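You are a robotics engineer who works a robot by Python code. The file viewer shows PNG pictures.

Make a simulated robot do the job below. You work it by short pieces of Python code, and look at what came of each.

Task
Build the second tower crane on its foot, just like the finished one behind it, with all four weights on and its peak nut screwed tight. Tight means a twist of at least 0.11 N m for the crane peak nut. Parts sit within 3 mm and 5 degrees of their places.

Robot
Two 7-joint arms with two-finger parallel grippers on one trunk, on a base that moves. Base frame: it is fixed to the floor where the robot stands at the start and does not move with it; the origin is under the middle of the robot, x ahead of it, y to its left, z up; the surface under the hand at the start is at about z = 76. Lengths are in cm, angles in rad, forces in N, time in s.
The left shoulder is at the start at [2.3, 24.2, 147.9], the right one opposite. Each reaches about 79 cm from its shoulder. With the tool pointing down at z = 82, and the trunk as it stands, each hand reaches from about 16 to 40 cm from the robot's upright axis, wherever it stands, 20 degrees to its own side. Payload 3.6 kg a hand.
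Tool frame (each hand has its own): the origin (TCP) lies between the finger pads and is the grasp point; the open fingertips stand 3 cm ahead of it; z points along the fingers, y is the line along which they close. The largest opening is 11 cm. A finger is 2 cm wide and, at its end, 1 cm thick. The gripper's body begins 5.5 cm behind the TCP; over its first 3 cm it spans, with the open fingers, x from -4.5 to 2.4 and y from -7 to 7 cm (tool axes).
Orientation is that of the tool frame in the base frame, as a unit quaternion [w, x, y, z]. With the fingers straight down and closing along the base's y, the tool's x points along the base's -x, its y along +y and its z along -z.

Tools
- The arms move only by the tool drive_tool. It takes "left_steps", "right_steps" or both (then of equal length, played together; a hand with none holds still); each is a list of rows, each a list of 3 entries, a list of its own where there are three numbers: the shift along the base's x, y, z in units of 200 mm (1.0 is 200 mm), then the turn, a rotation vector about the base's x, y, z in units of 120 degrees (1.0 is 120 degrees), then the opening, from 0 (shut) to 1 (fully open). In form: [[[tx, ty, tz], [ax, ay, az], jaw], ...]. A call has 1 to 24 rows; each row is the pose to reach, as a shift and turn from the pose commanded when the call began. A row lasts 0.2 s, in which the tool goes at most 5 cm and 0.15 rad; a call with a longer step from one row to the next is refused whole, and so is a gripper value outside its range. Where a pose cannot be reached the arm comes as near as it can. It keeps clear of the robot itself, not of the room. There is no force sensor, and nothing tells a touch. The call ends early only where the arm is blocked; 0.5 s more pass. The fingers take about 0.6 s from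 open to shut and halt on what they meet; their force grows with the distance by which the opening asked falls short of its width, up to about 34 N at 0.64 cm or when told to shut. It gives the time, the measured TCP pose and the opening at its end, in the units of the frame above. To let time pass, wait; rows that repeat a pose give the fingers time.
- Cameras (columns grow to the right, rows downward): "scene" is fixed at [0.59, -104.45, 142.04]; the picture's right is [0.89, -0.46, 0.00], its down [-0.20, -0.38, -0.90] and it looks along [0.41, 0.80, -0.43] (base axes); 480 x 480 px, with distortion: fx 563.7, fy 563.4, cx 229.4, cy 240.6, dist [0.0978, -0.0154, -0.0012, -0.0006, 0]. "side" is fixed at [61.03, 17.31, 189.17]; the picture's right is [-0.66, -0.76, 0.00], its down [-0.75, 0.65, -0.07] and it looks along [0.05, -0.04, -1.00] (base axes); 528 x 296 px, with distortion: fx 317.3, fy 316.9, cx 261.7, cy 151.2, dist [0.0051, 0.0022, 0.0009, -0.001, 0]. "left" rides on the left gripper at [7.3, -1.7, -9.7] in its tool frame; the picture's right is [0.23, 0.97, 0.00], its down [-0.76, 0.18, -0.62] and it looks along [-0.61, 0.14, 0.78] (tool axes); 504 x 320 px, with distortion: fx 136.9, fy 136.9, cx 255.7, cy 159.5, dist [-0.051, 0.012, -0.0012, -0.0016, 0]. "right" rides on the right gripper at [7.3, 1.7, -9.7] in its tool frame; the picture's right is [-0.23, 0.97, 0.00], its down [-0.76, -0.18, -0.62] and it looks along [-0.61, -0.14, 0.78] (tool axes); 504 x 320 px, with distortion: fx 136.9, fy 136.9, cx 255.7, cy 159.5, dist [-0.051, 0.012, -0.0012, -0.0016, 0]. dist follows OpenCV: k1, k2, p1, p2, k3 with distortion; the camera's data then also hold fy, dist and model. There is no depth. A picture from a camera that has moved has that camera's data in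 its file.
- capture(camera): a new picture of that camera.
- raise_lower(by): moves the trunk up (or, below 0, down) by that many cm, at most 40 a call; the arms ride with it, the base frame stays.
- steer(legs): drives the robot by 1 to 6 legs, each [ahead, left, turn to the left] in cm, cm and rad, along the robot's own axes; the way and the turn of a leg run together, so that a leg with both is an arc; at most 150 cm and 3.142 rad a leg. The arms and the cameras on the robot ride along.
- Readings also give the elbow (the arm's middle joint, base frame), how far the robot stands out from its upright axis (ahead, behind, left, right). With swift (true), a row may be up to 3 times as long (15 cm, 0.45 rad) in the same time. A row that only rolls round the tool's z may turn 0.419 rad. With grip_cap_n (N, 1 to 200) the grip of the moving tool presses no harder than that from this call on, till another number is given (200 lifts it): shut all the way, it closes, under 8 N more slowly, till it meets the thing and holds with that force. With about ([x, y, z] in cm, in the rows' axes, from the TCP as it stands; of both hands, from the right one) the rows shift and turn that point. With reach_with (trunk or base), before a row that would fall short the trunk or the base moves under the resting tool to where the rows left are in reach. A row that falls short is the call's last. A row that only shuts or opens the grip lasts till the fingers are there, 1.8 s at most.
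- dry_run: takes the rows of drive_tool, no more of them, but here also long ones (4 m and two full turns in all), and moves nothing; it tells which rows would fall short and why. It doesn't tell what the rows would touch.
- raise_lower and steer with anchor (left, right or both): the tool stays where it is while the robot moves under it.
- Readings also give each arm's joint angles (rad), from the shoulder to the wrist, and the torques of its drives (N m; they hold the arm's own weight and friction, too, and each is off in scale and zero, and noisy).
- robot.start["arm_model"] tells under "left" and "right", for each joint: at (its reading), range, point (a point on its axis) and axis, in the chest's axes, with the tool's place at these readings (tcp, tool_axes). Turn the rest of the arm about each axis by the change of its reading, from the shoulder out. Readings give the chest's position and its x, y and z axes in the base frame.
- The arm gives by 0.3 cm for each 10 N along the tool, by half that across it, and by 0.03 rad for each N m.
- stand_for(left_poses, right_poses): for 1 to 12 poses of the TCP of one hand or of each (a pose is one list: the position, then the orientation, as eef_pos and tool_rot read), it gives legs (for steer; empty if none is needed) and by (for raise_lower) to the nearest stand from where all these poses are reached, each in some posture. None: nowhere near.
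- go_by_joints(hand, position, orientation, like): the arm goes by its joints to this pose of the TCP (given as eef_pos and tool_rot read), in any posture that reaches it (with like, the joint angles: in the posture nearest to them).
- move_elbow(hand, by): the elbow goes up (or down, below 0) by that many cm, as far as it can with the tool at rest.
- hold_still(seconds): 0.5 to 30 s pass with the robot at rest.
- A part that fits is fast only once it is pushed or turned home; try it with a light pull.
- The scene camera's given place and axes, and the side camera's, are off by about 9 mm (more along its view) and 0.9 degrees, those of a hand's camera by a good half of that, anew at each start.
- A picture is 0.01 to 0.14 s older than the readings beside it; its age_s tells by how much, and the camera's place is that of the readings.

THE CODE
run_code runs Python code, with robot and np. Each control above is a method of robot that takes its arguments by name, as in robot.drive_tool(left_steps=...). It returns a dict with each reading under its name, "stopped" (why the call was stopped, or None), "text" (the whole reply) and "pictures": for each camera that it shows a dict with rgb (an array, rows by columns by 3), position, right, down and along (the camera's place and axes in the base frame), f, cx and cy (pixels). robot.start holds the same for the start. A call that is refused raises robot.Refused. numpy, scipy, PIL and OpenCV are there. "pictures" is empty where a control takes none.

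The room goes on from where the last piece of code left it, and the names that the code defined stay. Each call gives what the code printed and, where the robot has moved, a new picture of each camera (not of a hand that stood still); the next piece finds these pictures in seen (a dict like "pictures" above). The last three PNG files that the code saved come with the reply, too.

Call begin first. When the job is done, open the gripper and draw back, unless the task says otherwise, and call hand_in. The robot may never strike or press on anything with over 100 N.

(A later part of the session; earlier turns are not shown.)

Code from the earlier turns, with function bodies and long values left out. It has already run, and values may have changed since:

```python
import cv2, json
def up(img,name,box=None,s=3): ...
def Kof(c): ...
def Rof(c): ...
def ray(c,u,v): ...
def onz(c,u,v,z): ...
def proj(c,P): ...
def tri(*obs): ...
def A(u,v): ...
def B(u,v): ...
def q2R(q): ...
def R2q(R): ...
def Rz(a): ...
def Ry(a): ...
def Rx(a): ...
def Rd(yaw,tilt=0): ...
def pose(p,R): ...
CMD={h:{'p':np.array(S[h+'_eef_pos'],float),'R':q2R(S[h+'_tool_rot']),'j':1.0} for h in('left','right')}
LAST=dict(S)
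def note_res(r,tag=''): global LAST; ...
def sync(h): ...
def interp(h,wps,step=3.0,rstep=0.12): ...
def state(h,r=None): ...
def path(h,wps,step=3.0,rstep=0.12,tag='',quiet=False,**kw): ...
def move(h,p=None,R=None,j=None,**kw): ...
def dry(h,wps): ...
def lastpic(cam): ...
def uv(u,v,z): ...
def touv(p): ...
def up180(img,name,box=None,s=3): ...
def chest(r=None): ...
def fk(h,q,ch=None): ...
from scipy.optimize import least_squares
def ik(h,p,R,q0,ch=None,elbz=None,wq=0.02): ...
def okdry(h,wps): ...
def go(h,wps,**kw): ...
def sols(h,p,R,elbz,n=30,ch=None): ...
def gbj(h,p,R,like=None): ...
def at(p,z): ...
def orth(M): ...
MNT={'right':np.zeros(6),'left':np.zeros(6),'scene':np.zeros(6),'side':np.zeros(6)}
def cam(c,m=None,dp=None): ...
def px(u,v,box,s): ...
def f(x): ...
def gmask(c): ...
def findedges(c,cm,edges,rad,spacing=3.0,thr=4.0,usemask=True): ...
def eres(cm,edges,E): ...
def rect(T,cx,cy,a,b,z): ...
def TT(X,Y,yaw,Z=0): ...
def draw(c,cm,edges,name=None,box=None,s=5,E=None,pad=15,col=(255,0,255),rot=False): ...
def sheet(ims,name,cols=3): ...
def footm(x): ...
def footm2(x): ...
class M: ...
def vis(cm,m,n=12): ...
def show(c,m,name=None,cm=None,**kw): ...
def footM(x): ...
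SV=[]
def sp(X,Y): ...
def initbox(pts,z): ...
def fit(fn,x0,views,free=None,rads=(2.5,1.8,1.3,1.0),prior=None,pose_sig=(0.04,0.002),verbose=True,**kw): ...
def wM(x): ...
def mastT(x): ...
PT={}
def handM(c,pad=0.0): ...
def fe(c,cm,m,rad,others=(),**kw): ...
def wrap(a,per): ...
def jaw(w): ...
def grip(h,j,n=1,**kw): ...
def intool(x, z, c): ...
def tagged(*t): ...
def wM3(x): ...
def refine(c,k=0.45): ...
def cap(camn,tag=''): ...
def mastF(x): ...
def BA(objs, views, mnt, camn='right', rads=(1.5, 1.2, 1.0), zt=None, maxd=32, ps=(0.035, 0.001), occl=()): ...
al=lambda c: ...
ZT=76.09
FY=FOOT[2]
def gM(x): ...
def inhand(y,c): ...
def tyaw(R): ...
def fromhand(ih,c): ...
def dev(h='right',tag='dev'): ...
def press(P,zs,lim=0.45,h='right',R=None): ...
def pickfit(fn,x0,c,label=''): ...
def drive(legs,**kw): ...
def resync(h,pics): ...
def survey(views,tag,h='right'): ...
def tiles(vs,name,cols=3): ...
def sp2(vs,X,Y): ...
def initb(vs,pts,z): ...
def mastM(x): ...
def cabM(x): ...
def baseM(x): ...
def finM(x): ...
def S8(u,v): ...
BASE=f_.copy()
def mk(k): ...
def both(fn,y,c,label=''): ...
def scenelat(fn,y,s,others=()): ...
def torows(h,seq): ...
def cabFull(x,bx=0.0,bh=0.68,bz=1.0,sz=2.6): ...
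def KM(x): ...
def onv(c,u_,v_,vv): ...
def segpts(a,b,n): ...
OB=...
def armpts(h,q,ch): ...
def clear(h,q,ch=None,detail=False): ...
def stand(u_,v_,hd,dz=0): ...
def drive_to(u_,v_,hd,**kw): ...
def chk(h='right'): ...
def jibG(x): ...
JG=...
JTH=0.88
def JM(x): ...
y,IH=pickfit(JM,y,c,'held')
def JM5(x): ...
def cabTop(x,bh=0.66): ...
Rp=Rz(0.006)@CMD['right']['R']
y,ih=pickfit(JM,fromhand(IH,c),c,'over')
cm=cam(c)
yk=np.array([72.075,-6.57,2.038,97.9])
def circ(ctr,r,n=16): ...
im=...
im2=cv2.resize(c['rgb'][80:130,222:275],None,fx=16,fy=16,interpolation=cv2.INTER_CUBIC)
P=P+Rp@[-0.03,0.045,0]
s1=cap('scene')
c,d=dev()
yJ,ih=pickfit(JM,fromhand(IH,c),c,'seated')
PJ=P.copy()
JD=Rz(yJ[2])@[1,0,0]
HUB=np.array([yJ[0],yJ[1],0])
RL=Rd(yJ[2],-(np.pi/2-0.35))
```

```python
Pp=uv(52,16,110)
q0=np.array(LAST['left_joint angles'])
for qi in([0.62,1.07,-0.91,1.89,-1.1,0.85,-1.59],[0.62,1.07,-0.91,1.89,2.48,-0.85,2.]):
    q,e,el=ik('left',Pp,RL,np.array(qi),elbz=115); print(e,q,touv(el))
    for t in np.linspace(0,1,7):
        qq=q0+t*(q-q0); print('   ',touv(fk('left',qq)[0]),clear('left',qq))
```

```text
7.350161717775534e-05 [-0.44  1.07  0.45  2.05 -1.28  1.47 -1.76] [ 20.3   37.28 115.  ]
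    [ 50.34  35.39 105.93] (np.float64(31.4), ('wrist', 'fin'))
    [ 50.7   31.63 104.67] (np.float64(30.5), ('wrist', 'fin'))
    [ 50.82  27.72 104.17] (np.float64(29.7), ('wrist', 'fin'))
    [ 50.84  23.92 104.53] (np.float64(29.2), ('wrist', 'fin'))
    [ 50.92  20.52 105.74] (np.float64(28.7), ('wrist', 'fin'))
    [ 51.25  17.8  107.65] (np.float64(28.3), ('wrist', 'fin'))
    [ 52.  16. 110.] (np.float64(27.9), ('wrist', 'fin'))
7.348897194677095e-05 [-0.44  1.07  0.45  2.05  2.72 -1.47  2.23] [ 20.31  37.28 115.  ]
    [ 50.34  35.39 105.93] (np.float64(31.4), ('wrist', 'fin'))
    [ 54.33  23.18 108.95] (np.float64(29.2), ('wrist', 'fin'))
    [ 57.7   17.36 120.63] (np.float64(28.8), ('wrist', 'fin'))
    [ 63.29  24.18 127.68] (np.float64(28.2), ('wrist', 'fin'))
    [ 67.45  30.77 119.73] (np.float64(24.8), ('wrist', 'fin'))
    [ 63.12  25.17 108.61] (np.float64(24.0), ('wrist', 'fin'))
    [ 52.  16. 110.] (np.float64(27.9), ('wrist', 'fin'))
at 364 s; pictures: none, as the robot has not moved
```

```python
q,e,el=ik('left',Pp,RL,np.array([-0.44,1.07,0.45,2.05,-1.28,1.47,-1.76]),elbz=115)
gbj('left',Pp,RL,q); state('right')
LV=[cap('left','lcal')]
for s_,z in((32,108),(27,105)):
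    go('left',[(HUB+s_*JD+[0,0,z],RL)],step=2); chk('left'); LV.append(cap('left','lcal'))
state('right')
up(LV[-1]['rgb'],'a.png',(150,0,360,200),5)
```

```text
left p [ 45.11  30.41 109.98] err [ 0.07 -0.11 -0.02] rot err(deg) [ 0.27 -0.06  0.17] gap 10.98 
   q [-0.447, 1.056, 0.469, 2.063, -1.286, 1.489, -1.756] elb [8.86, 41.56, 114.64] tq [3.26, 9.71, 4.51, 1.93, 0.81, 0.32, 0.18]
right p [ 70.47  -3.48 104.55] err [-0.11  0.16  0.22] rot err(deg) [-0.24 -0.16  0.13] gap 1.51 
   q [1.276, 0.428, -1.236, 1.71, 2.051, -2.236, 0.248] elb [65.3, -31.4, 118.74] tq [9.13, 0.03, 7.07, 2.69, -0.05, 0.17, 0.09]
left p [ 57.67  21.96 108.06] err [-0.   -0.01  0.06] rot err(deg) [0.24 0.07 0.08] gap 10.98 
   q [0.323, 0.922, -0.319, 1.97, -1.501, 1.225, -1.401] elb [21.44, 41.71, 109.8] tq [7.78, 7.93, 4.26, 3.03, 0.76, 0.01, 0.16]
   clear {} elbow [ 32.71  33.61 109.8 ] q [0.323, 0.922, -0.319, 1.97, -1.501, 1.225, -1.401]
left p [ 59.87  17.53 104.99] err [-0.05  0.02 -0.01] rot err(deg) [0.18 0.1  0.16] gap 10.98 
   q [0.38, 0.799, -0.457, 1.943, -1.623, 1.147, -1.337] elb [23.82, 39.49, 107.52] tq [8.45, 5.38, 3.44, 3.2, 0.67, -0.04, 0.17]
   clear {} elbow [ 34.33  30.79 107.52] q [0.38, 0.799, -0.457, 1.943, -1.623, 1.147, -1.337]
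right p [ 70.48  -3.47 104.56] err [-0.1   0.17  0.23] rot err(deg) [-0.15 -0.22  0.13] gap 1.51 
   q [1.276, 0.428, -1.234, 1.71, 2.051, -2.236, 0.248] elb [65.42, -31.64, 118.35] tq [9.13, -0.16, 6.79, 2.44, -0.1, 0.11, 0.08]
at 372 s; pictures: scene, left, side, a.png
```

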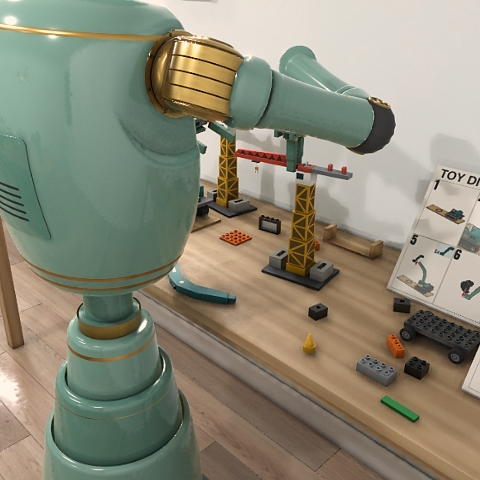

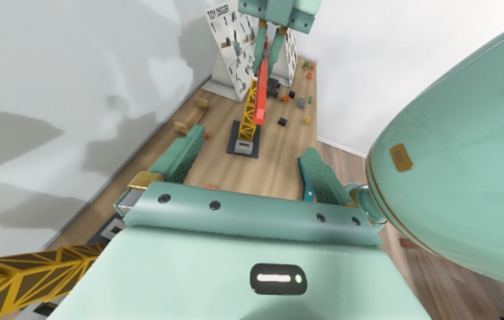

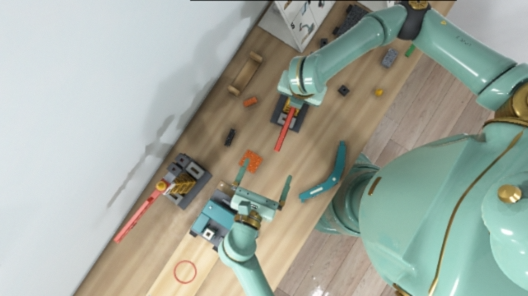

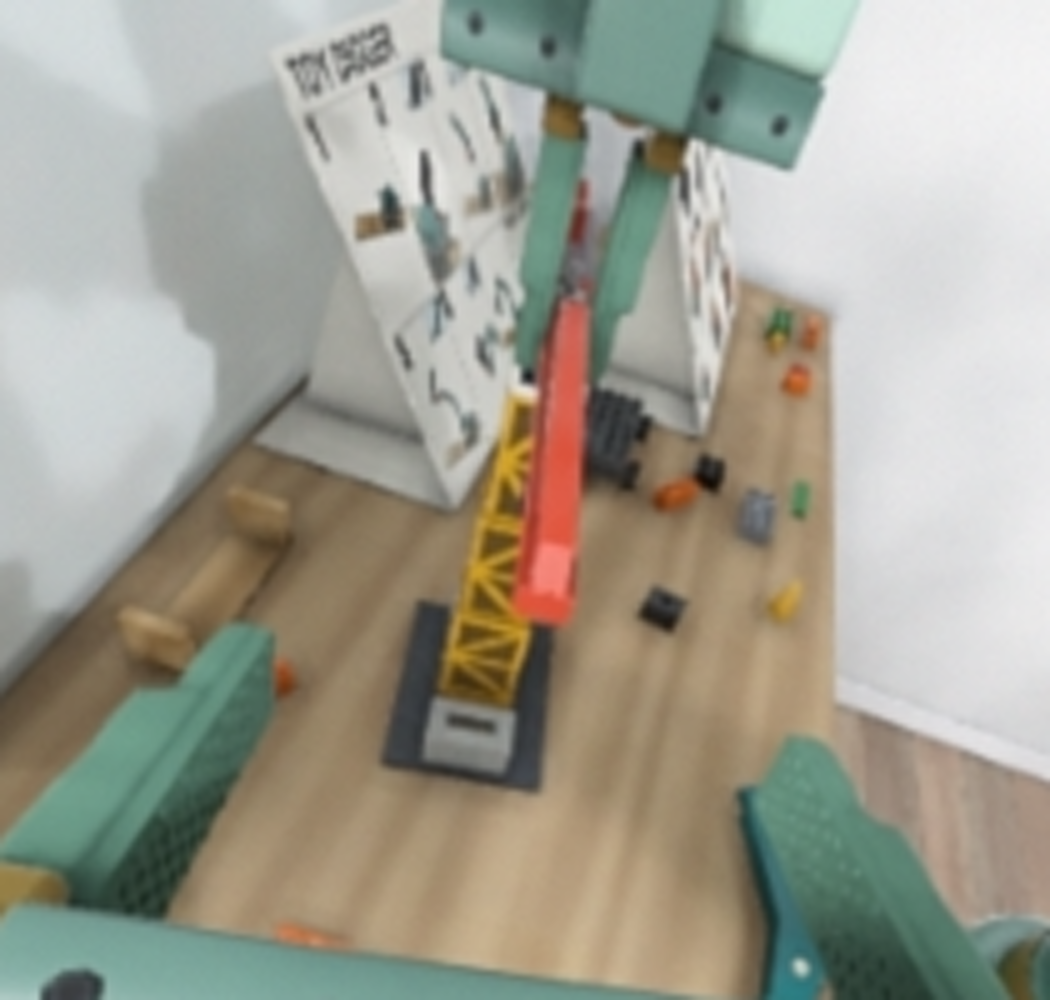

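```python
resync('left',LV)
go('left',[(HUB+24*JD+[0,0,104.5],RL,jaw(4.0))],step=1.5,quiet=True); LV.append(cap('left','lcal'))
go('left',[(HUB+18.2*JD+[0,0,103.25],RL)],step=1.0); c=cap('left','lcal'); LV.append(c)
show(c,[JM(yJ),handM(c)],'a.png',box=(200,30,320,190),s=7)
s1=cap('scene'); show(s1,[JM(yJ),handM(c)],'b.png',box=(195,125,365,200),s=8)
```

```text
resync [ 0.03 -0.06  0.07] [ 0.08 -0.09 -0.  ]
left p [ 63.76   9.65 102.99] err [-0.12  0.   -0.26] rot err(deg) [-0.06  0.07  0.03] gap 3.99 
   q [0.494, 0.597, -0.642, 1.878, -1.826, 1.052, -1.176] elb [29.22, 35.65, 104.82] tq [9.36, 3.08, 3.49, 4.55, 0.56, -0.15, 0.17]
at 374 s; pictures: scene, left, side, a.png, b.png
```

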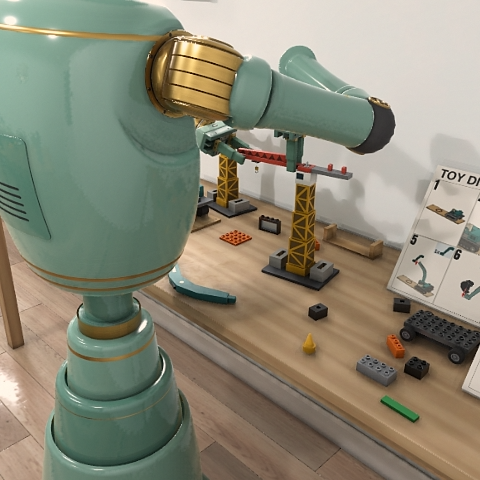

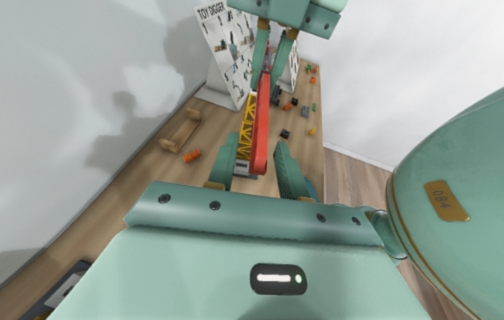

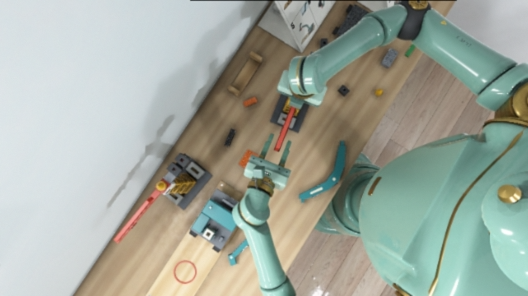

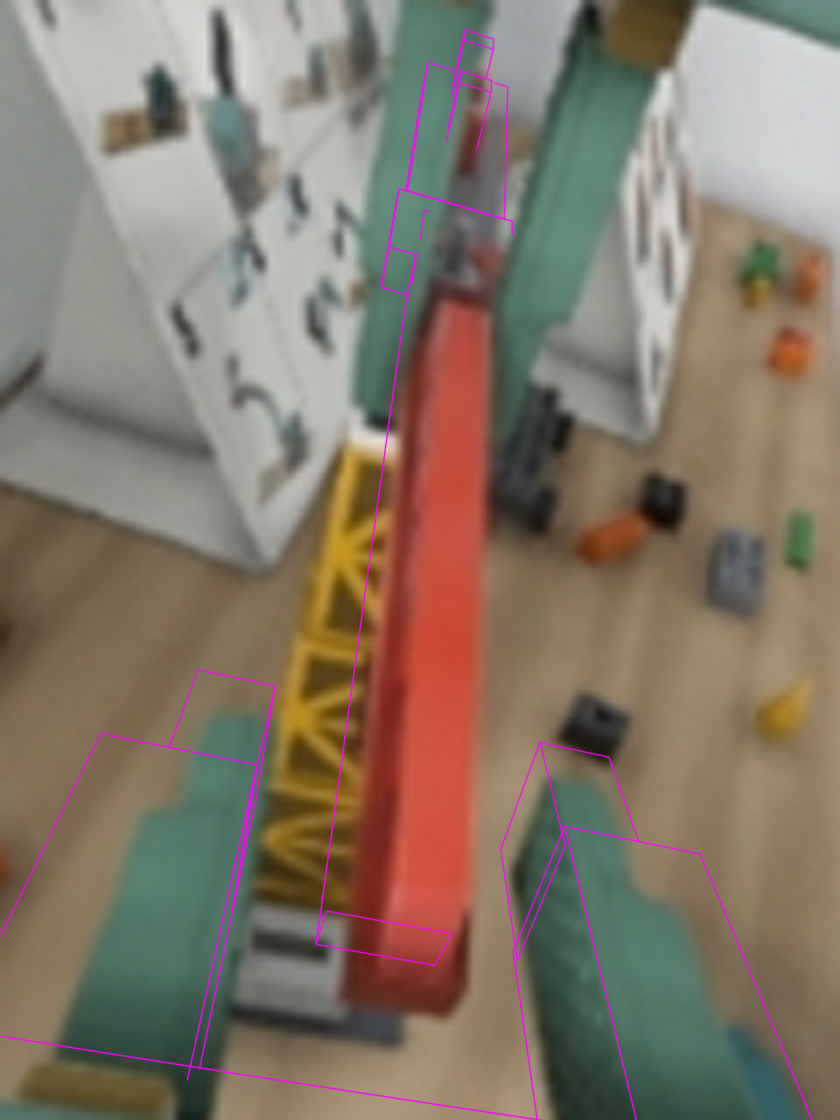

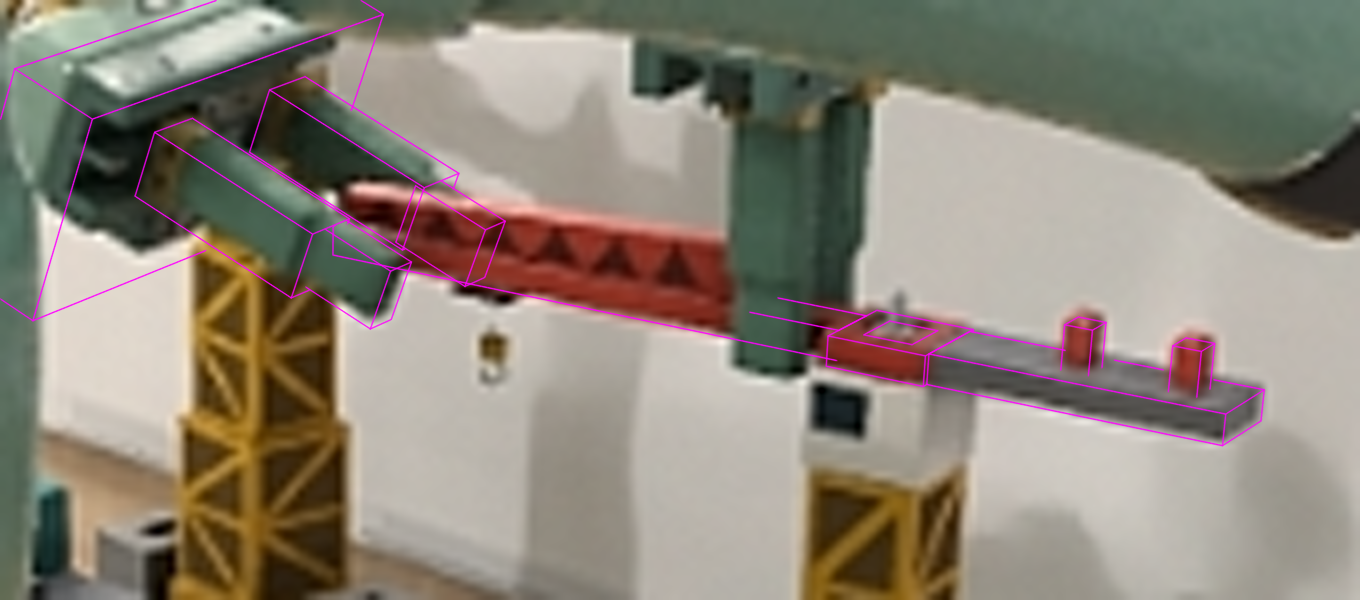

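```python
cA=LV[2]; cB=LV[4]
def W(c,p): return c['cp']+c['cR']@np.array(p,float)
Tf=TT(BASE[0],BASE[1],BASE[2])
pa=lambda u,v:px(u,v,(150,0),5); pb=lambda u,v:px(u,v,(200,30),7)
pairs=[(cA,Tf([5.489,7.757,76.82]),pa(384,764)),(cA,Tf([-5.489,7.757,76.82]),pa(540,788)),(cA,Tf([5.489,-7.757,76.82]),pa(418,602)),
(cA,np.r_[PT['b1'][:2],77.3],pa(663,608)),(cA,np.array([55.84,-32.7,79.5]),pa(799,582)),
(cA,W(cA,[1,-5.5,3]),pa(274,632)),(cA,W(cA,[-1,-5.5,3]),pa(272,690)),(cA,W(cA,[1,5.5,3]),pa(783,740)),(cA,W(cA,[-1,5.5,3]),pa(750,795)),
(cB,W(cB,[1,-2,3]),pb(266,716)),(cB,W(cB,[1,2,3]),pb(556,775)),(cB,W(cB,[-1,2,3]),pb(516,870)),(cB,np.r_[PT['b1'][:2],77.3],pb(595,728)),(cB,np.array([55.84,-32.7,79.5]),pb(810,680)),(cB,Tf([-5.489,7.757,76.82]),pb(402,1040))]
s=least_squares(lambda m:np.r_[np.concatenate([proj(cam(c_,m),p)[0]-w for c_,p,w in pairs]),m[:3]/.5*.7,m[3:]/.012*.7],np.zeros(6),loss='soft_l1'); print(s.x.round(4).tolist(),s.fun.round(1)); MNT['left']=s.x
show(cB,[JM(yJ),handM(cB),baseM(BASE)],'a.png',box=(200,30,320,190),s=7)
print('jib tip in left tool',cB['cR'].T@(HUB+17*JD+[0,0,102.7]-cB['cp']))
```

```text
[0.3521, -0.1199, 0.0911, -0.0047, 0.0057, 0.0103] [-0.4 -1.   0.6 -0.1  0.3 -0.8  0.5 -0.3 -0.8  1.  -0.3 -0.7  0.3  4.7  0.9 -2.1  0.1  0.9  1.7  0.2 -2.2 -0.8 -1.8  0.5  0.5 -0.5 -1.4  1.4  0.5  0.2  0.5
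 -0.2  0.1 -0.3  0.3  0.6]
jib tip in left tool [ 0.09 -0.03  1.26]
at 374 s; pictures: a.png
```

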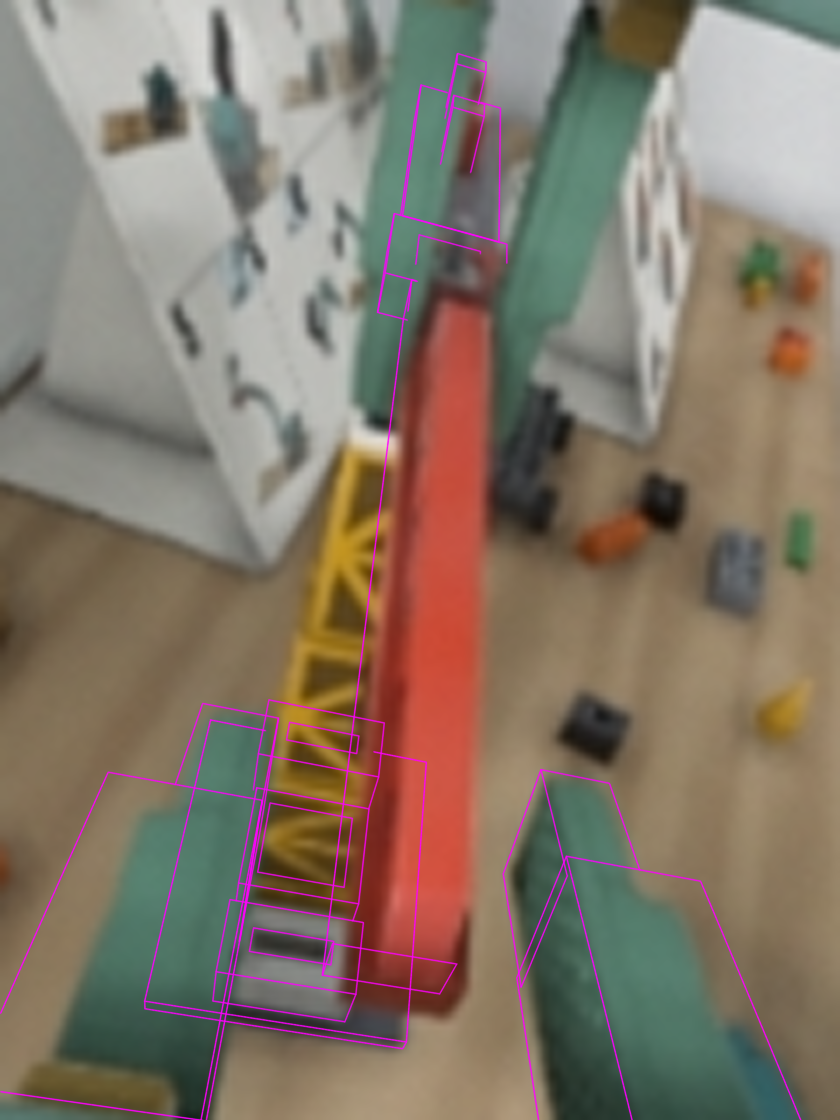

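```python
go('left',[(CMD['left']['p']+RL@[0,0.15,0],RL,jaw(2.4))],step=0.5,quiet=True)
grip('left',0,grip_cap_n=7)
grip('left',0,grip_cap_n=25)
c,d=dev('right'); cl,d=dev('left')
path('right',[(at(PJ,104.42),None)],step=0.15,quiet=True)
grip('right',jaw(5))
s1=cap('scene'); show(s1,[JM(yJ)],'b.png',box=(195,125,365,200),s=8)
```

```text
left p [ 63.86   9.78 103.18] err [ 0.11  0.2  -0.07] rot err(deg) [-0.03 -0.06  0.12] gap 1.59 
   q [0.476, 0.585, -0.621, 1.88, -1.845, 1.066, -1.182] elb [28.78, 35.23, 104.28] tq [9.45, 1.96, 2.77, 4.36, 0.79, 0.03, 0.1]
left p [ 63.86   9.79 103.17] err [ 0.11  0.21 -0.08] rot err(deg) [-0.03 -0.06  0.12] gap 1.53 
   q [0.476, 0.585, -0.621, 1.88, -1.841, 1.066, -1.185] elb [28.78, 35.23, 104.28] tq [9.49, 2.24, 3.39, 3.43, 0.54, -0.07, 0.09]
  cmd [ 70.58  -3.64 104.33] dev [-0.1   0.06  0.25] tilt [-0.2  -0.14  0.14] gap 1.51 tq [9.59, -0.65, 6.61, 2.22, -0.03, 0.09, 0.1]
  cmd [ 63.75   9.58 103.25] dev [ 0.01  0.13 -0.1 ] tilt [-0.1  -0.06  0.1 ] gap 1.53 tq [9.49, 2.24, 3.39, 3.43, 0.54, -0.07, 0.09]
right p [ 70.56  -3.63 104.44] err [-0.02  0.01  0.02] rot err(deg) [0.05 0.33 0.23] gap 4.97 
   q [1.267, 0.429, -1.23, 1.703, 2.047, -2.231, 0.236] elb [65.55, -31.74, 118.28] tq [10.81, -0.13, 8.44, 3.06, -0.09, -0.01, 0.09]
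at 378 s; pictures: scene, right, left, side, b.png
```

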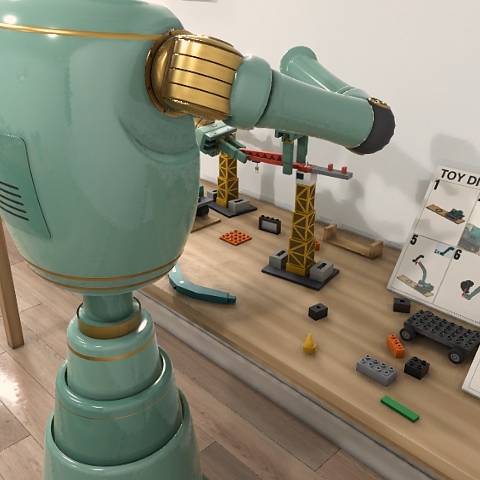

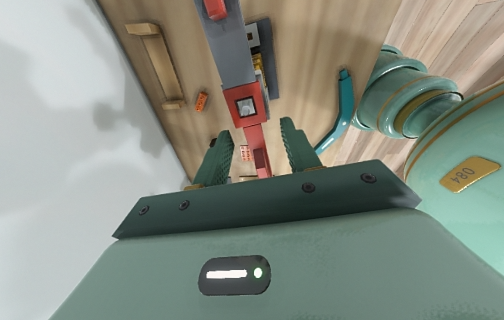

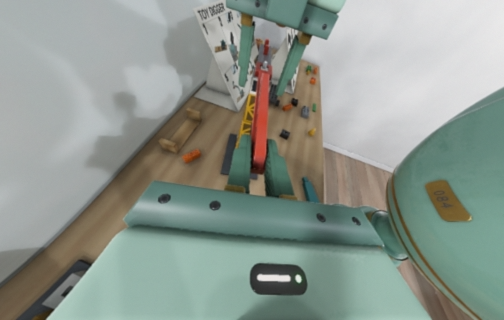

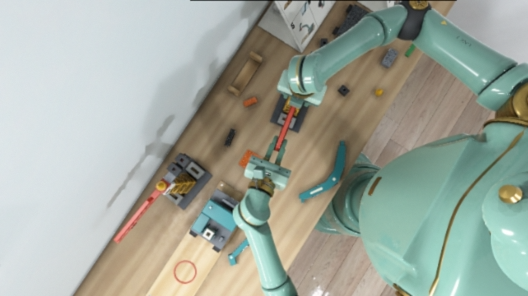

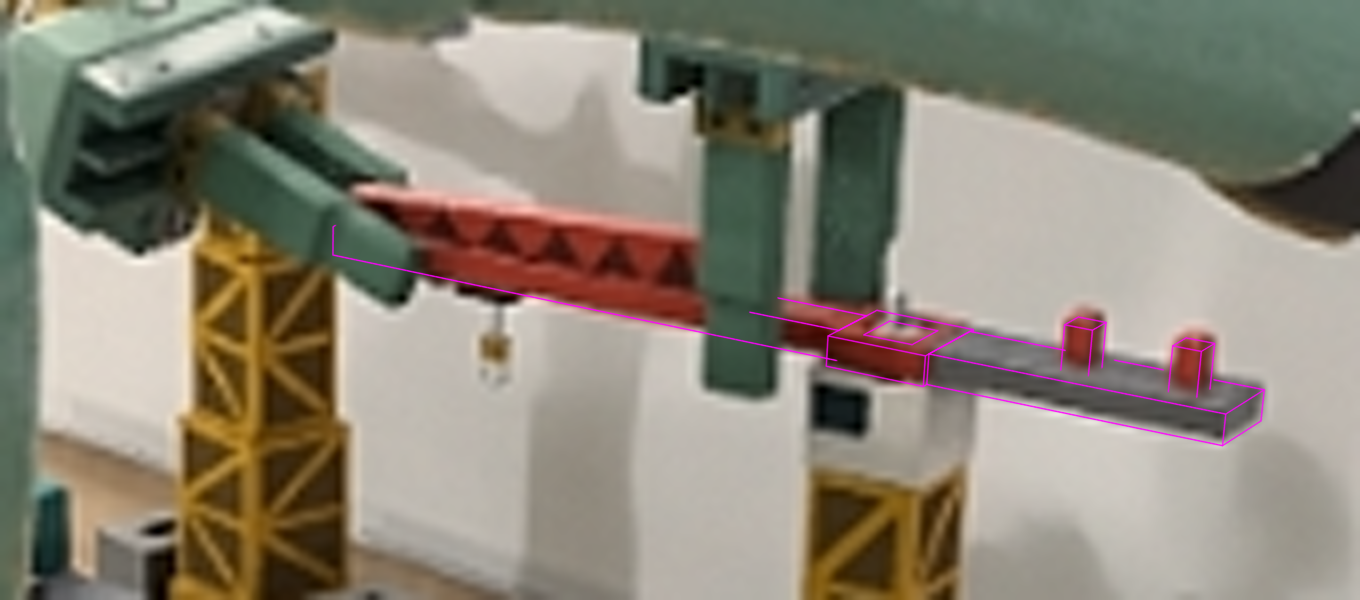

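```python
OB['jib']=(segpts(HUB-10.3*JD+[0,0,103.5],HUB+18*JD+[0,0,103.5],15),1.8)
go('right',[(at(PJ,109.5),None)],step=1.2,quiet=True)
JV2=[]
for s_,z in((-3,109.5),(-7,109.5)):
    go('right',[(HUB+s_*JD+[0,0,z],None,jaw(6))],step=1.5,quiet=True); JV2.append(cap('right','jon'))
go('right',[(HUB-7*JD+[0,0,109.5],Rd(FY+0.3))],rstep=0.14,quiet=True); JV2.append(cap('right','jon'))
yJ2=fit(JM,yJ,JV2)
for v in JV2: fit(JM,yJ2,[v],free=[0,1,2],pose_sig=None)
for k,vs in(('b1',[SV[i] for i in(0,2,3,4,5,8,10,11)]+tagged('g1hover','g1pre')),('b2',[SV[i] for i in(8,9,10,11)])):
    x0=np.r_[PT[k][:8],ZT]; PT[k]=fit(wM,x0,vs,free=range(8))
g=PT['b1']; yaw=g[2]+np.pi*1.5
go('right',[([g[0],g[1],109.5],Rd(yaw),jaw(5.2))],step=2.5,quiet=True); chk()
go('right',[([g[0],g[1],84],None)],step=2.5); chk(); state('left')
c=cap('right','b1hover')
```

```text
fit [72.076, -6.599, 2.041, 103.096] n 177 med px 0.17
fit [72.09, -6.569, 2.039, 103.096] n 38 med px 0.16
fit [71.874, -6.485, 2.052, 103.096] n 25 med px 0.16
fit [72.104, -6.584, 2.042, 103.096] n 116 med px 0.17
fit [64.4, -24.201, -3.047, 1.647, 1.147, 78.354, 0.429, 0.428, 76.09] n 256 med px 0.20
fit [81.704, -30.386, 2.435, 1.652, 1.138, 78.317, 0.418, 0.45, 76.09] n 58 med px 0.10
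   clear {} elbow [ 39.65 -66.65 124.95] q [1.354, 1.173, -1.225, 2.327, 2.257, -2.1, 0.483]
right p [ 64.33 -24.08  83.91] err [-0.07  0.12 -0.09] rot err(deg) [0.08 0.08 0.03] gap 5.19 
   q [0.74, 0.991, -1.332, 1.953, 1.353, -1.506, 0.079] elb [54.92, -49.6, 113.4] tq [6.38, 5.82, 6.59, 4.94, -0.19, 0.03, 0.14]
   clear {('fore', 'tower'): np.float64(11.0), ('fore', 'jib'): np.float64(7.7), ('wrist', 'tower'): np.float64(10.5), ('wrist', 'jib'): np.float64(7.2)} elbow [ 38.  -63.5 113.4] q [0.74, 0.991, -1.332, 1.953, 1.353, -1.506, 0.079]
left p [ 63.89   9.78 103.16] err [ 0.14  0.2  -0.09] rot err(deg) [-0.11 -0.01  0.07] gap 1.53 
   q [0.476, 0.586, -0.62, 1.883, -1.843, 1.066, -1.178] elb [28.98, 35.01, 104.63] tq [9.78, 2.29, 3.11, 3.72, 0.6, -0.04, 0.09]
at 389 s; pictures: scene, right, side
```

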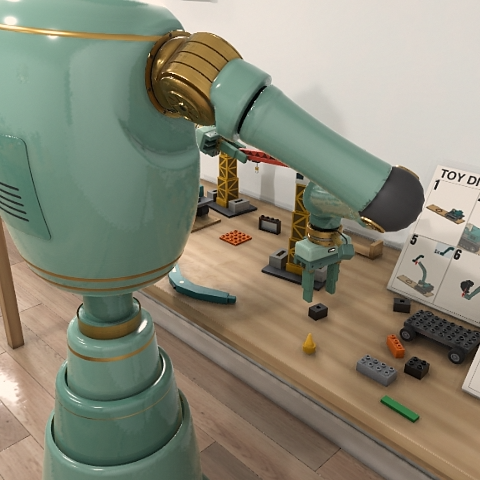

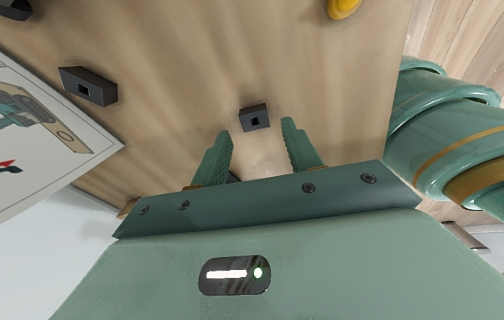

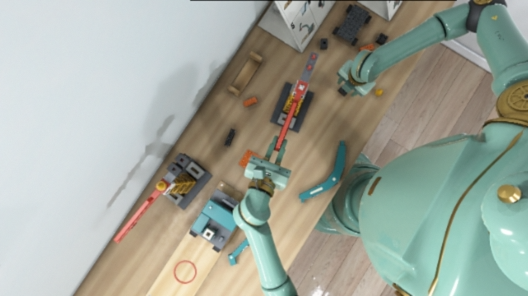

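```python
go('right',[([g[0],g[1],79.5],None)],step=1.2,quiet=True); chk(); c2=cap('right','b1pre')
vs=[SV[i] for i in(0,2,3,4,5,8,10,11)]+tagged('g1hover','g1pre','g2hover','b1hover','b1pre','Bhover')
x0=np.r_[PT['b1'][:5],78.25,.45,.45,ZT]; xb=fit(wM,x0,vs,free=range(8),rads=(1.5,1.2,1,1),sep=1.8)
BH=xb[5]-ZT
def bM(x):
    b=x[4] if len(x)>4 else 0
    return M(Rz(x[2]),[x[0],x[1],x[3]]).box(0,0,xb[3]+b,xb[4]+b,0,BH,hole=(xb[6]-b,xb[7]-b))
y,ih0=both(bM,np.r_[xb[:3],ZT],c2,'pre'); print('world',inhand(np.r_[xb[:3],ZT],c2)[0])
im1=show(c2,bM(y),s=10,pad=12)
grip('right',0,grip_cap_n=30)
c=cap('right','b1held'); y,IH=both(bM,y,c,'held')
sheet([im1,show(c,bM(y),s=10,pad=12)],'a.png',2)
```

```text
clear {('fore', 'tower'): np.float64(11.0), ('fore', 'jib'): np.float64(8.5), ('wrist', 'tower'): np.float64(10.5), ('wrist', 'jib'): np.float64(8.0)} elbow [ 38.1  -62.14 111.21] q [0.679, 0.923, -1.346, 1.815, 1.258, -1.401, 0.005]
fit [64.412, -24.212, -3.044, 1.658, 1.148, 78.31, 0.425, 0.429, 76.09] n 344 med px 0.21
pre z fixed [ 0.15 -0.09  3.41] 0.019 z free [ 0.19 -0.07  3.33] bias -0.039 -0.044
world [ 0.03 -0.01  3.41]
right p [ 64.49 -24.12  79.54] err [0.09 0.08 0.04] rot err(deg) [ 0.07  0.25 -0.05] gap 3.33 
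   q [0.681, 0.923, -1.344, 1.815, 1.26, -1.401, 0.002] elb [54.62, -48.27, 111.21] tq [6.55, 4.85, 6.11, 4.34, -0.11, -0.03, 0.1]
held z fixed [0.15 0.08 3.42] 0.006 z free [0.2  0.07 3.34] bias -0.041 -0.048
at 391 s; pictures: scene, right, side, a.png
```

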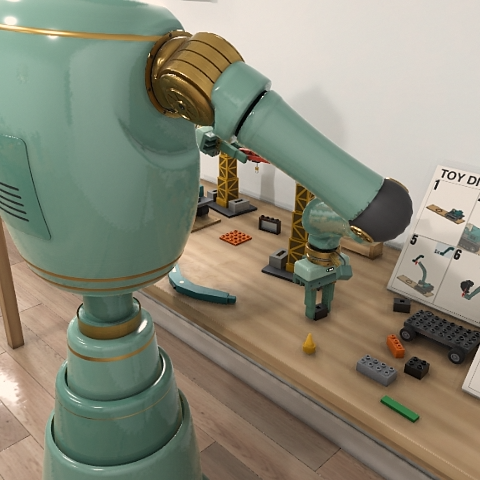

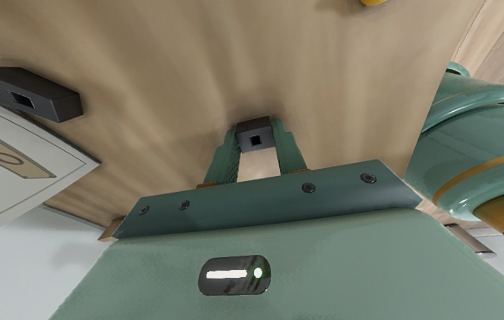

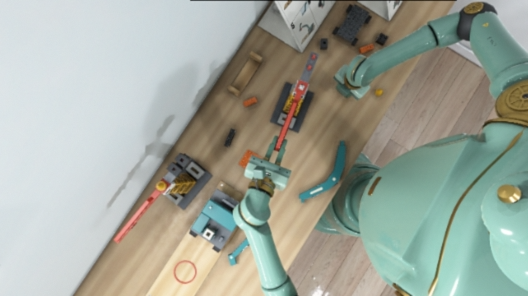

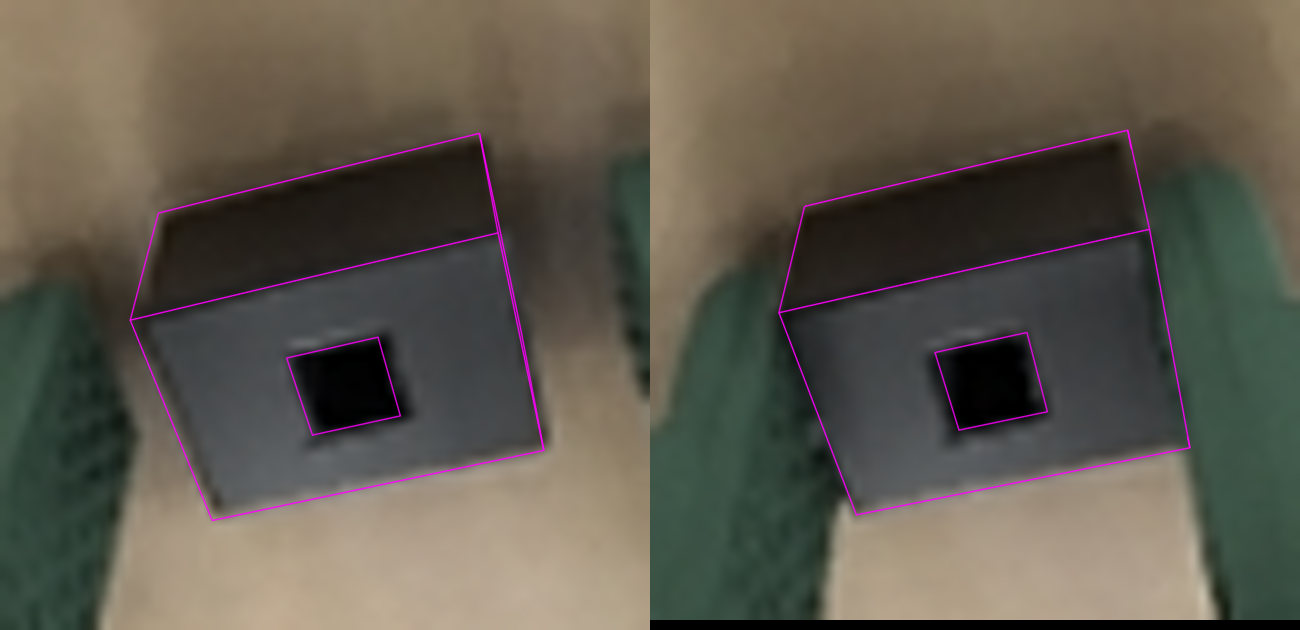

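```python
IHb=(np.array([0.10,0.02,3.42]),-np.pi/2)
p0=CMD['right']['p'].copy()
go('right',[(at(p0,82),None)],step=0.8,quiet=True)
go('right',[(at(p0,111),None)],step=2.5,quiet=True); chk()
yJ2[:3]=[72.09,-6.58,2.041]; JD=Rz(yJ2[2])@[1,0,0]; HUB=np.array([yJ2[0],yJ2[1],0])
Rp=Rd(yJ2[2]); tgt=HUB-JG[12]*JD; P=tgt-Rp@IHb[0]*[1,1,0]
go('right',[(at(P-2.2*JD,111),Rp)],step=2.5,quiet=True); chk(); v1=cap('right','b1j')
go('right',[(at(P+3.0*JD,110),Rp)],step=1.5,quiet=True); v2=cap('right','b1j')
go('right',[(at(P,109),Rp)],step=1.0,quiet=True); c,d=dev()
for v in(v1,v2,c):
    yb=fromhand(IHb,v); fit(JM,yJ2,[v],free=[0,1,2],pose_sig=None,others=[bM(yb)],rads=(1.5,1.2,1))
print('weight',yb,'tgt',tgt)
s1=cap('scene'); cl=cap('left','obs')
sheet([show(c,[JM(yJ2),bM(yb)],box=(200,20,310,190),s=5),show(s1,[JM(yJ2),bM(yb)],box=(290,135,365,200),s=12)],'a.png',2)
```

```text
clear {} elbow [ 39.93 -66.59 125.69] q [1.405, 1.169, -1.222, 2.327, 2.334, -2.142, 0.518]
   clear {('wrist', 'jib'): np.float64(10.9)} elbow [ 50.56 -56.74 123.21] q [1.393, 0.693, -1.173, 1.742, 2.264, -2.309, 0.094]
  cmd [ 74.57 -11.41 109.  ] dev [ 0.07 -0.04  0.09] tilt [0.23 0.13 0.18] gap 3.33 tq [10.39, 0.59, 8.51, 1.73, -0.14, -0.02, 0.13]
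fit [72.249, -6.644, 2.019, 103.096] n 14 med px 0.22
fit [72.008, -6.679, 2.047, 103.096] n 34 med px 0.16
fit [72.141, -6.398, 2.027, 103.096] n 16 med px 0.13
weight [ 74.62 -11.51   0.47 105.62] tgt [ 74.59 -11.5    0.  ]
at 399 s; pictures: scene, right, side, a.png
```

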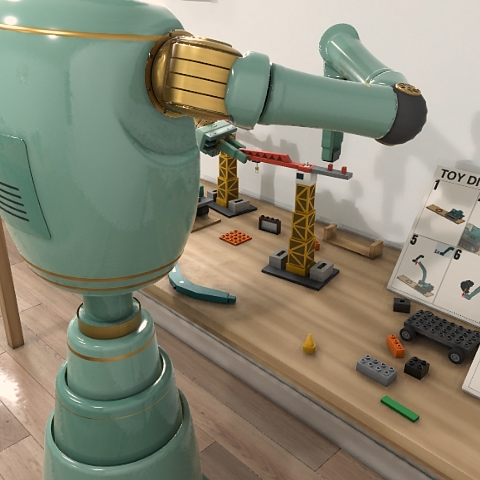

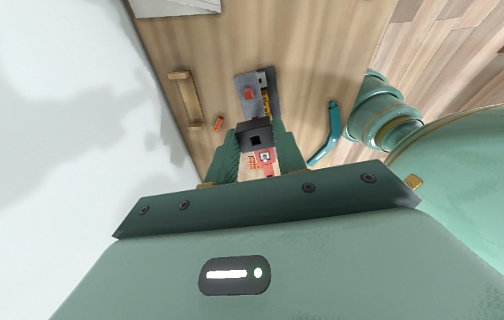

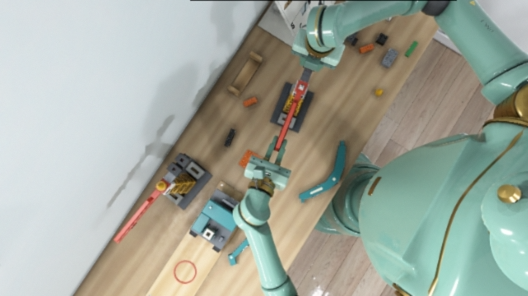

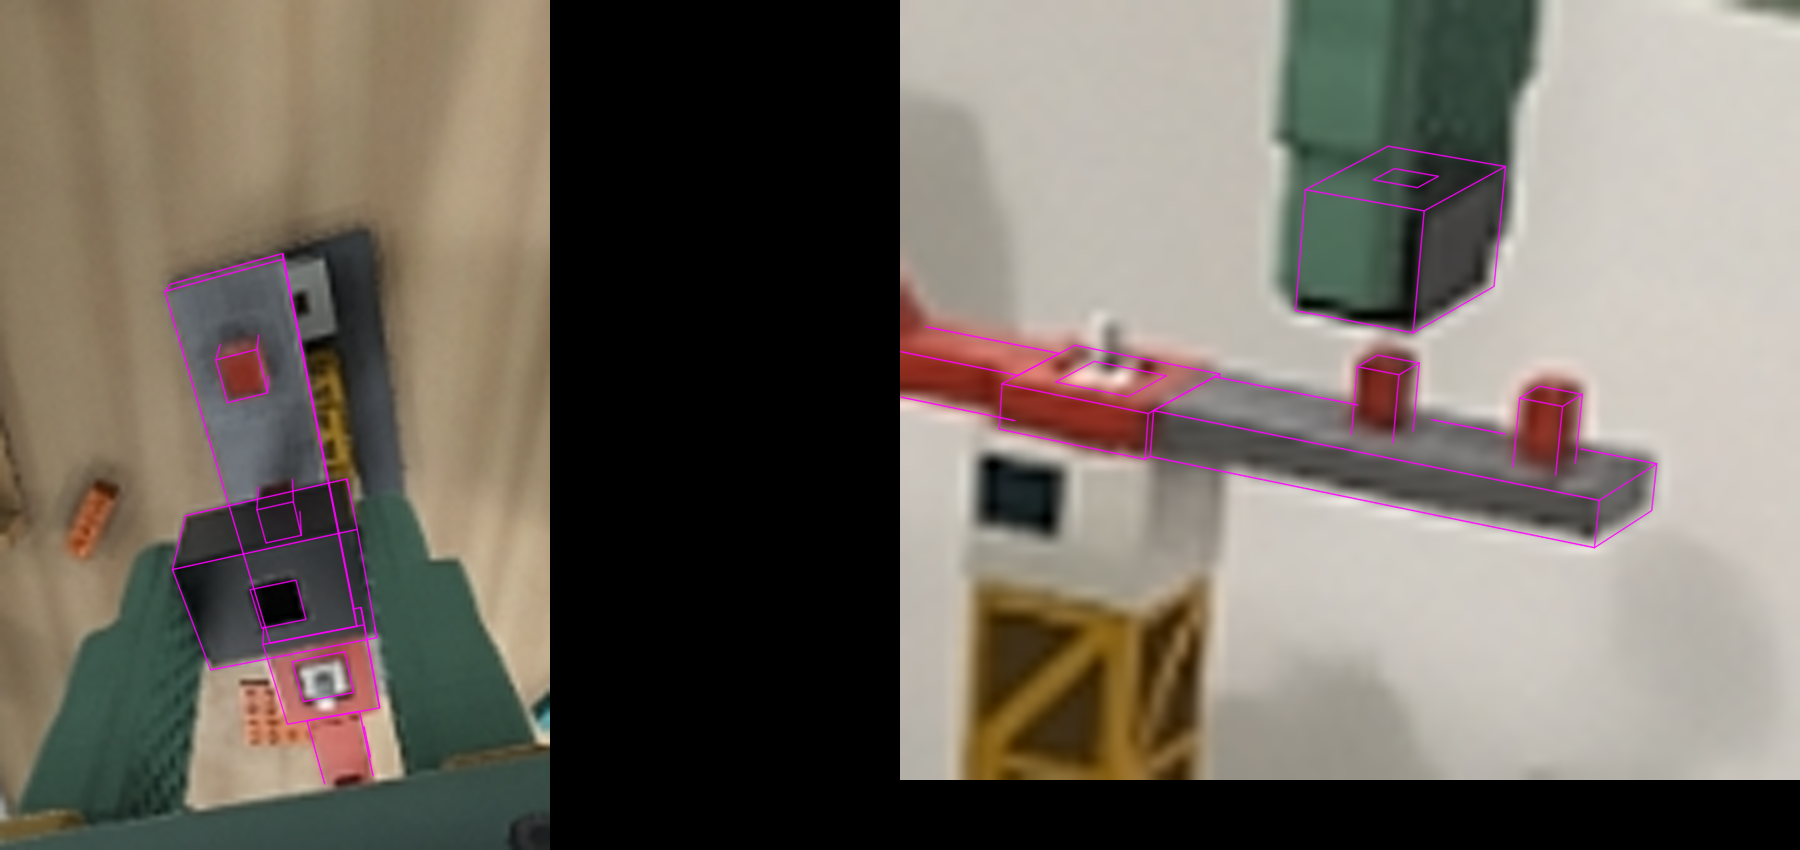

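```python
def JT(x):
    X,Y,yaw,z1,ha,hb,h,Lc,wc,zc,wb,zb,p1,p2,ph,pz,th=JG; m=M(Rz(x[2]),[x[0],x[1],x[3]])
    m.rect(0,0,ha,hb,0).rect(0,0,h,h,0); 
    for s_ in(1,-1):
        m.e.append((m.T([-Lc,s_*wc,0]),m.T([-ha-.2,s_*wc,0]))); m.e.append((m.T([ha+.2,s_*wb,0]),m.T([4,s_*wb,0])))
    m.e.append((m.T([-Lc,wc,0]),m.T([-Lc,-wc,0])))
    for p in(p1,p2): m.rect(-p,0,ph,ph,pz).solid(-p,0,ph,ph,0,pz)
    m.solid(0,0,.3,.3,0,1.2); return m
def pegs(y): return [np.r_[y[:2],0]-p*(Rz(y[2])@[1,0,0]) for p in JG[12:14]]
for v in JV2:
    y=fit(JT,yJ2,[v],free=[0,1,2],pose_sig=None,rads=(1.5,1.2,1),sep=1.5); print('   ',pegs(y))
for v in(v1,v2,c):
    yb=fromhand(IHb,v); y=fit(JT,yJ2,[v],free=[0,1,2],pose_sig=None,others=[bM(yb)],rads=(1.5,1.2,1),sep=1.5); print('   ',pegs(y))
print(yb)
y=fit(JT,yJ2,JV2+[v1,v2,c],rads=(1.5,1.2,1,1),sep=1.5,others=[]); print(pegs(y))
```

```text
fit [72.074, -6.584, 2.041, 103.096] n 94 med px 0.19
    [array([ 74.58, -11.51,   0.  ]), array([ 76.02, -14.33,   0.  ])]
fit [72.057, -6.704, 2.042, 103.096] n 59 med px 0.21
    [array([ 74.57, -11.63,   0.  ]), array([ 76.01, -14.45,   0.  ])]
fit [72.101, -6.531, 2.038, 103.096] n 68 med px 0.25
    [array([ 74.59, -11.46,   0.  ]), array([ 76.02, -14.3 ,   0.  ])]
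fit [72.099, -6.524, 2.03, 103.096] n 35 med px 0.23
    [array([ 74.55, -11.48,   0.  ]), array([ 75.95, -14.32,   0.  ])]
fit [72.066, -6.653, 2.041, 103.096] n 70 med px 0.24
    [array([ 74.57, -11.58,   0.  ]), array([ 76.01, -14.4 ,   0.  ])]
fit [72.17, -6.61, 2.032, 103.096] n 45 med px 0.23
    [array([ 74.63, -11.56,   0.  ]), array([ 76.04, -14.4 ,   0.  ])]
[ 74.62 -11.51   0.47 105.62]
fit [72.084, -6.586, 2.037, 103.12] n 405 med px 0.23
[array([ 74.57, -11.52,   0.  ]), array([ 75.99, -14.35,   0.  ])]
at 399 s; pictures: none, as the robot has not moved
```

```python
P=P+np.array([-0.01,-0.03,0])
path('right',[(at(P,108.2),None)],step=0.3,quiet=True); dev()
c,d=press(P,[107.5],lim=0.22)
s1=cap('scene'); show(s1,[JM(yJ2)],'a.png',box=(235,135,365,200),s=10)
```

```text
cmd [ 74.56 -11.44 108.2 ] dev [-0.04 -0.06  0.01] tilt [0.12 0.12 0.14] gap 3.33 tq [10.11, 1.0, 8.94, 1.99, -0.18, 0.07, 0.07]
  cmd [ 74.56 -11.44 107.5 ] dev [ 0.02 -0.04  0.05] tilt [0.23 0.12 0.16] gap 3.33 tq [10.18, 0.39, 8.4, 1.78, -0.22, 0.03, 0.1]
at 402 s; pictures: scene, right, side, a.png
```

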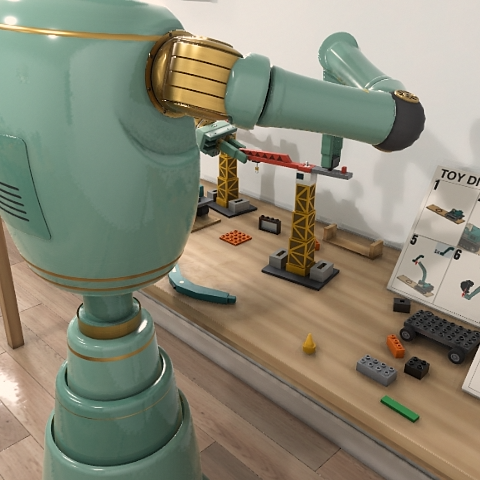

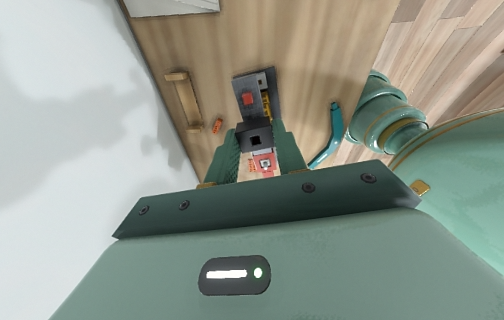

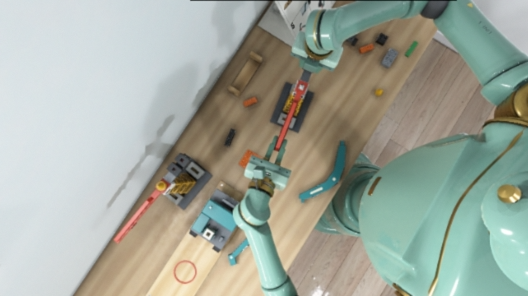

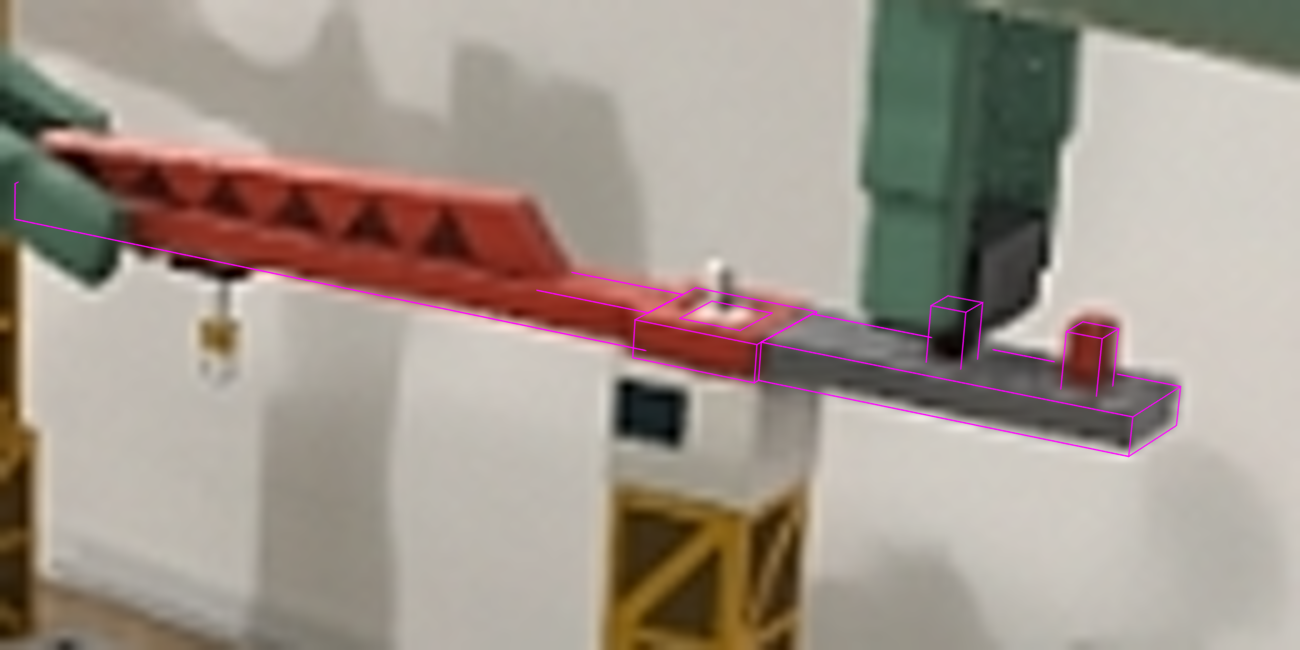

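```python
def tailz(s):
    def fn(t): 
        m=M(Rz(yJ2[2]),[yJ2[0],yJ2[1],yJ2[3]+t[0]]); m.box(-9.3,0,1.0,1.21,-JTH,0,top=False); m.e=[m.e[k] for k in range(4,8)]; m.e.append((m.T([-10.3,1.21,-JTH]),m.T([-2,1.21,-JTH]))); return m
    return fit(fn,[0.],[s],pose_sig=None,rads=(1.5,1.2,1),sep=1,verbose=False).round(3)
print(tailz(s1))
for z in(107.1,106.75,106.5,106.35):
    c,d=press(P,[z],lim=0.2); s1=cap('scene'); t=tailz(s1); print('   tail',t)
    if d[2]>0.2: break
show(s1,[JM(yJ2)],'a.png',box=(235,135,365,200),s=10)
```

```text
[0.1]
  cmd [ 74.56 -11.44 107.1 ] dev [ 0.08 -0.06 -0.03] tilt [0.19 0.1  0.15] gap 3.33 tq [10.19, 1.43, 8.67, 2.46, -0.25, 0.02, 0.07]
   tail [0.11]
  cmd [ 74.56 -11.44 106.75] dev [ 0.12 -0.02  0.14] tilt [0.18 0.05 0.18] gap 3.33 tq [10.13, 1.27, 8.87, 2.58, -0.25, 0.02, 0.06]
   tail [0.11]
  cmd [ 74.56 -11.44 106.5 ] dev [0.04 0.01 0.24] tilt [0.05 0.05 0.16] gap 3.33 tq [8.91, 0.26, 6.83, 2.35, -0.12, 0.22, 0.09]
held up
   tail [0.07]
at 404 s; pictures: scene, right, side, a.png
```

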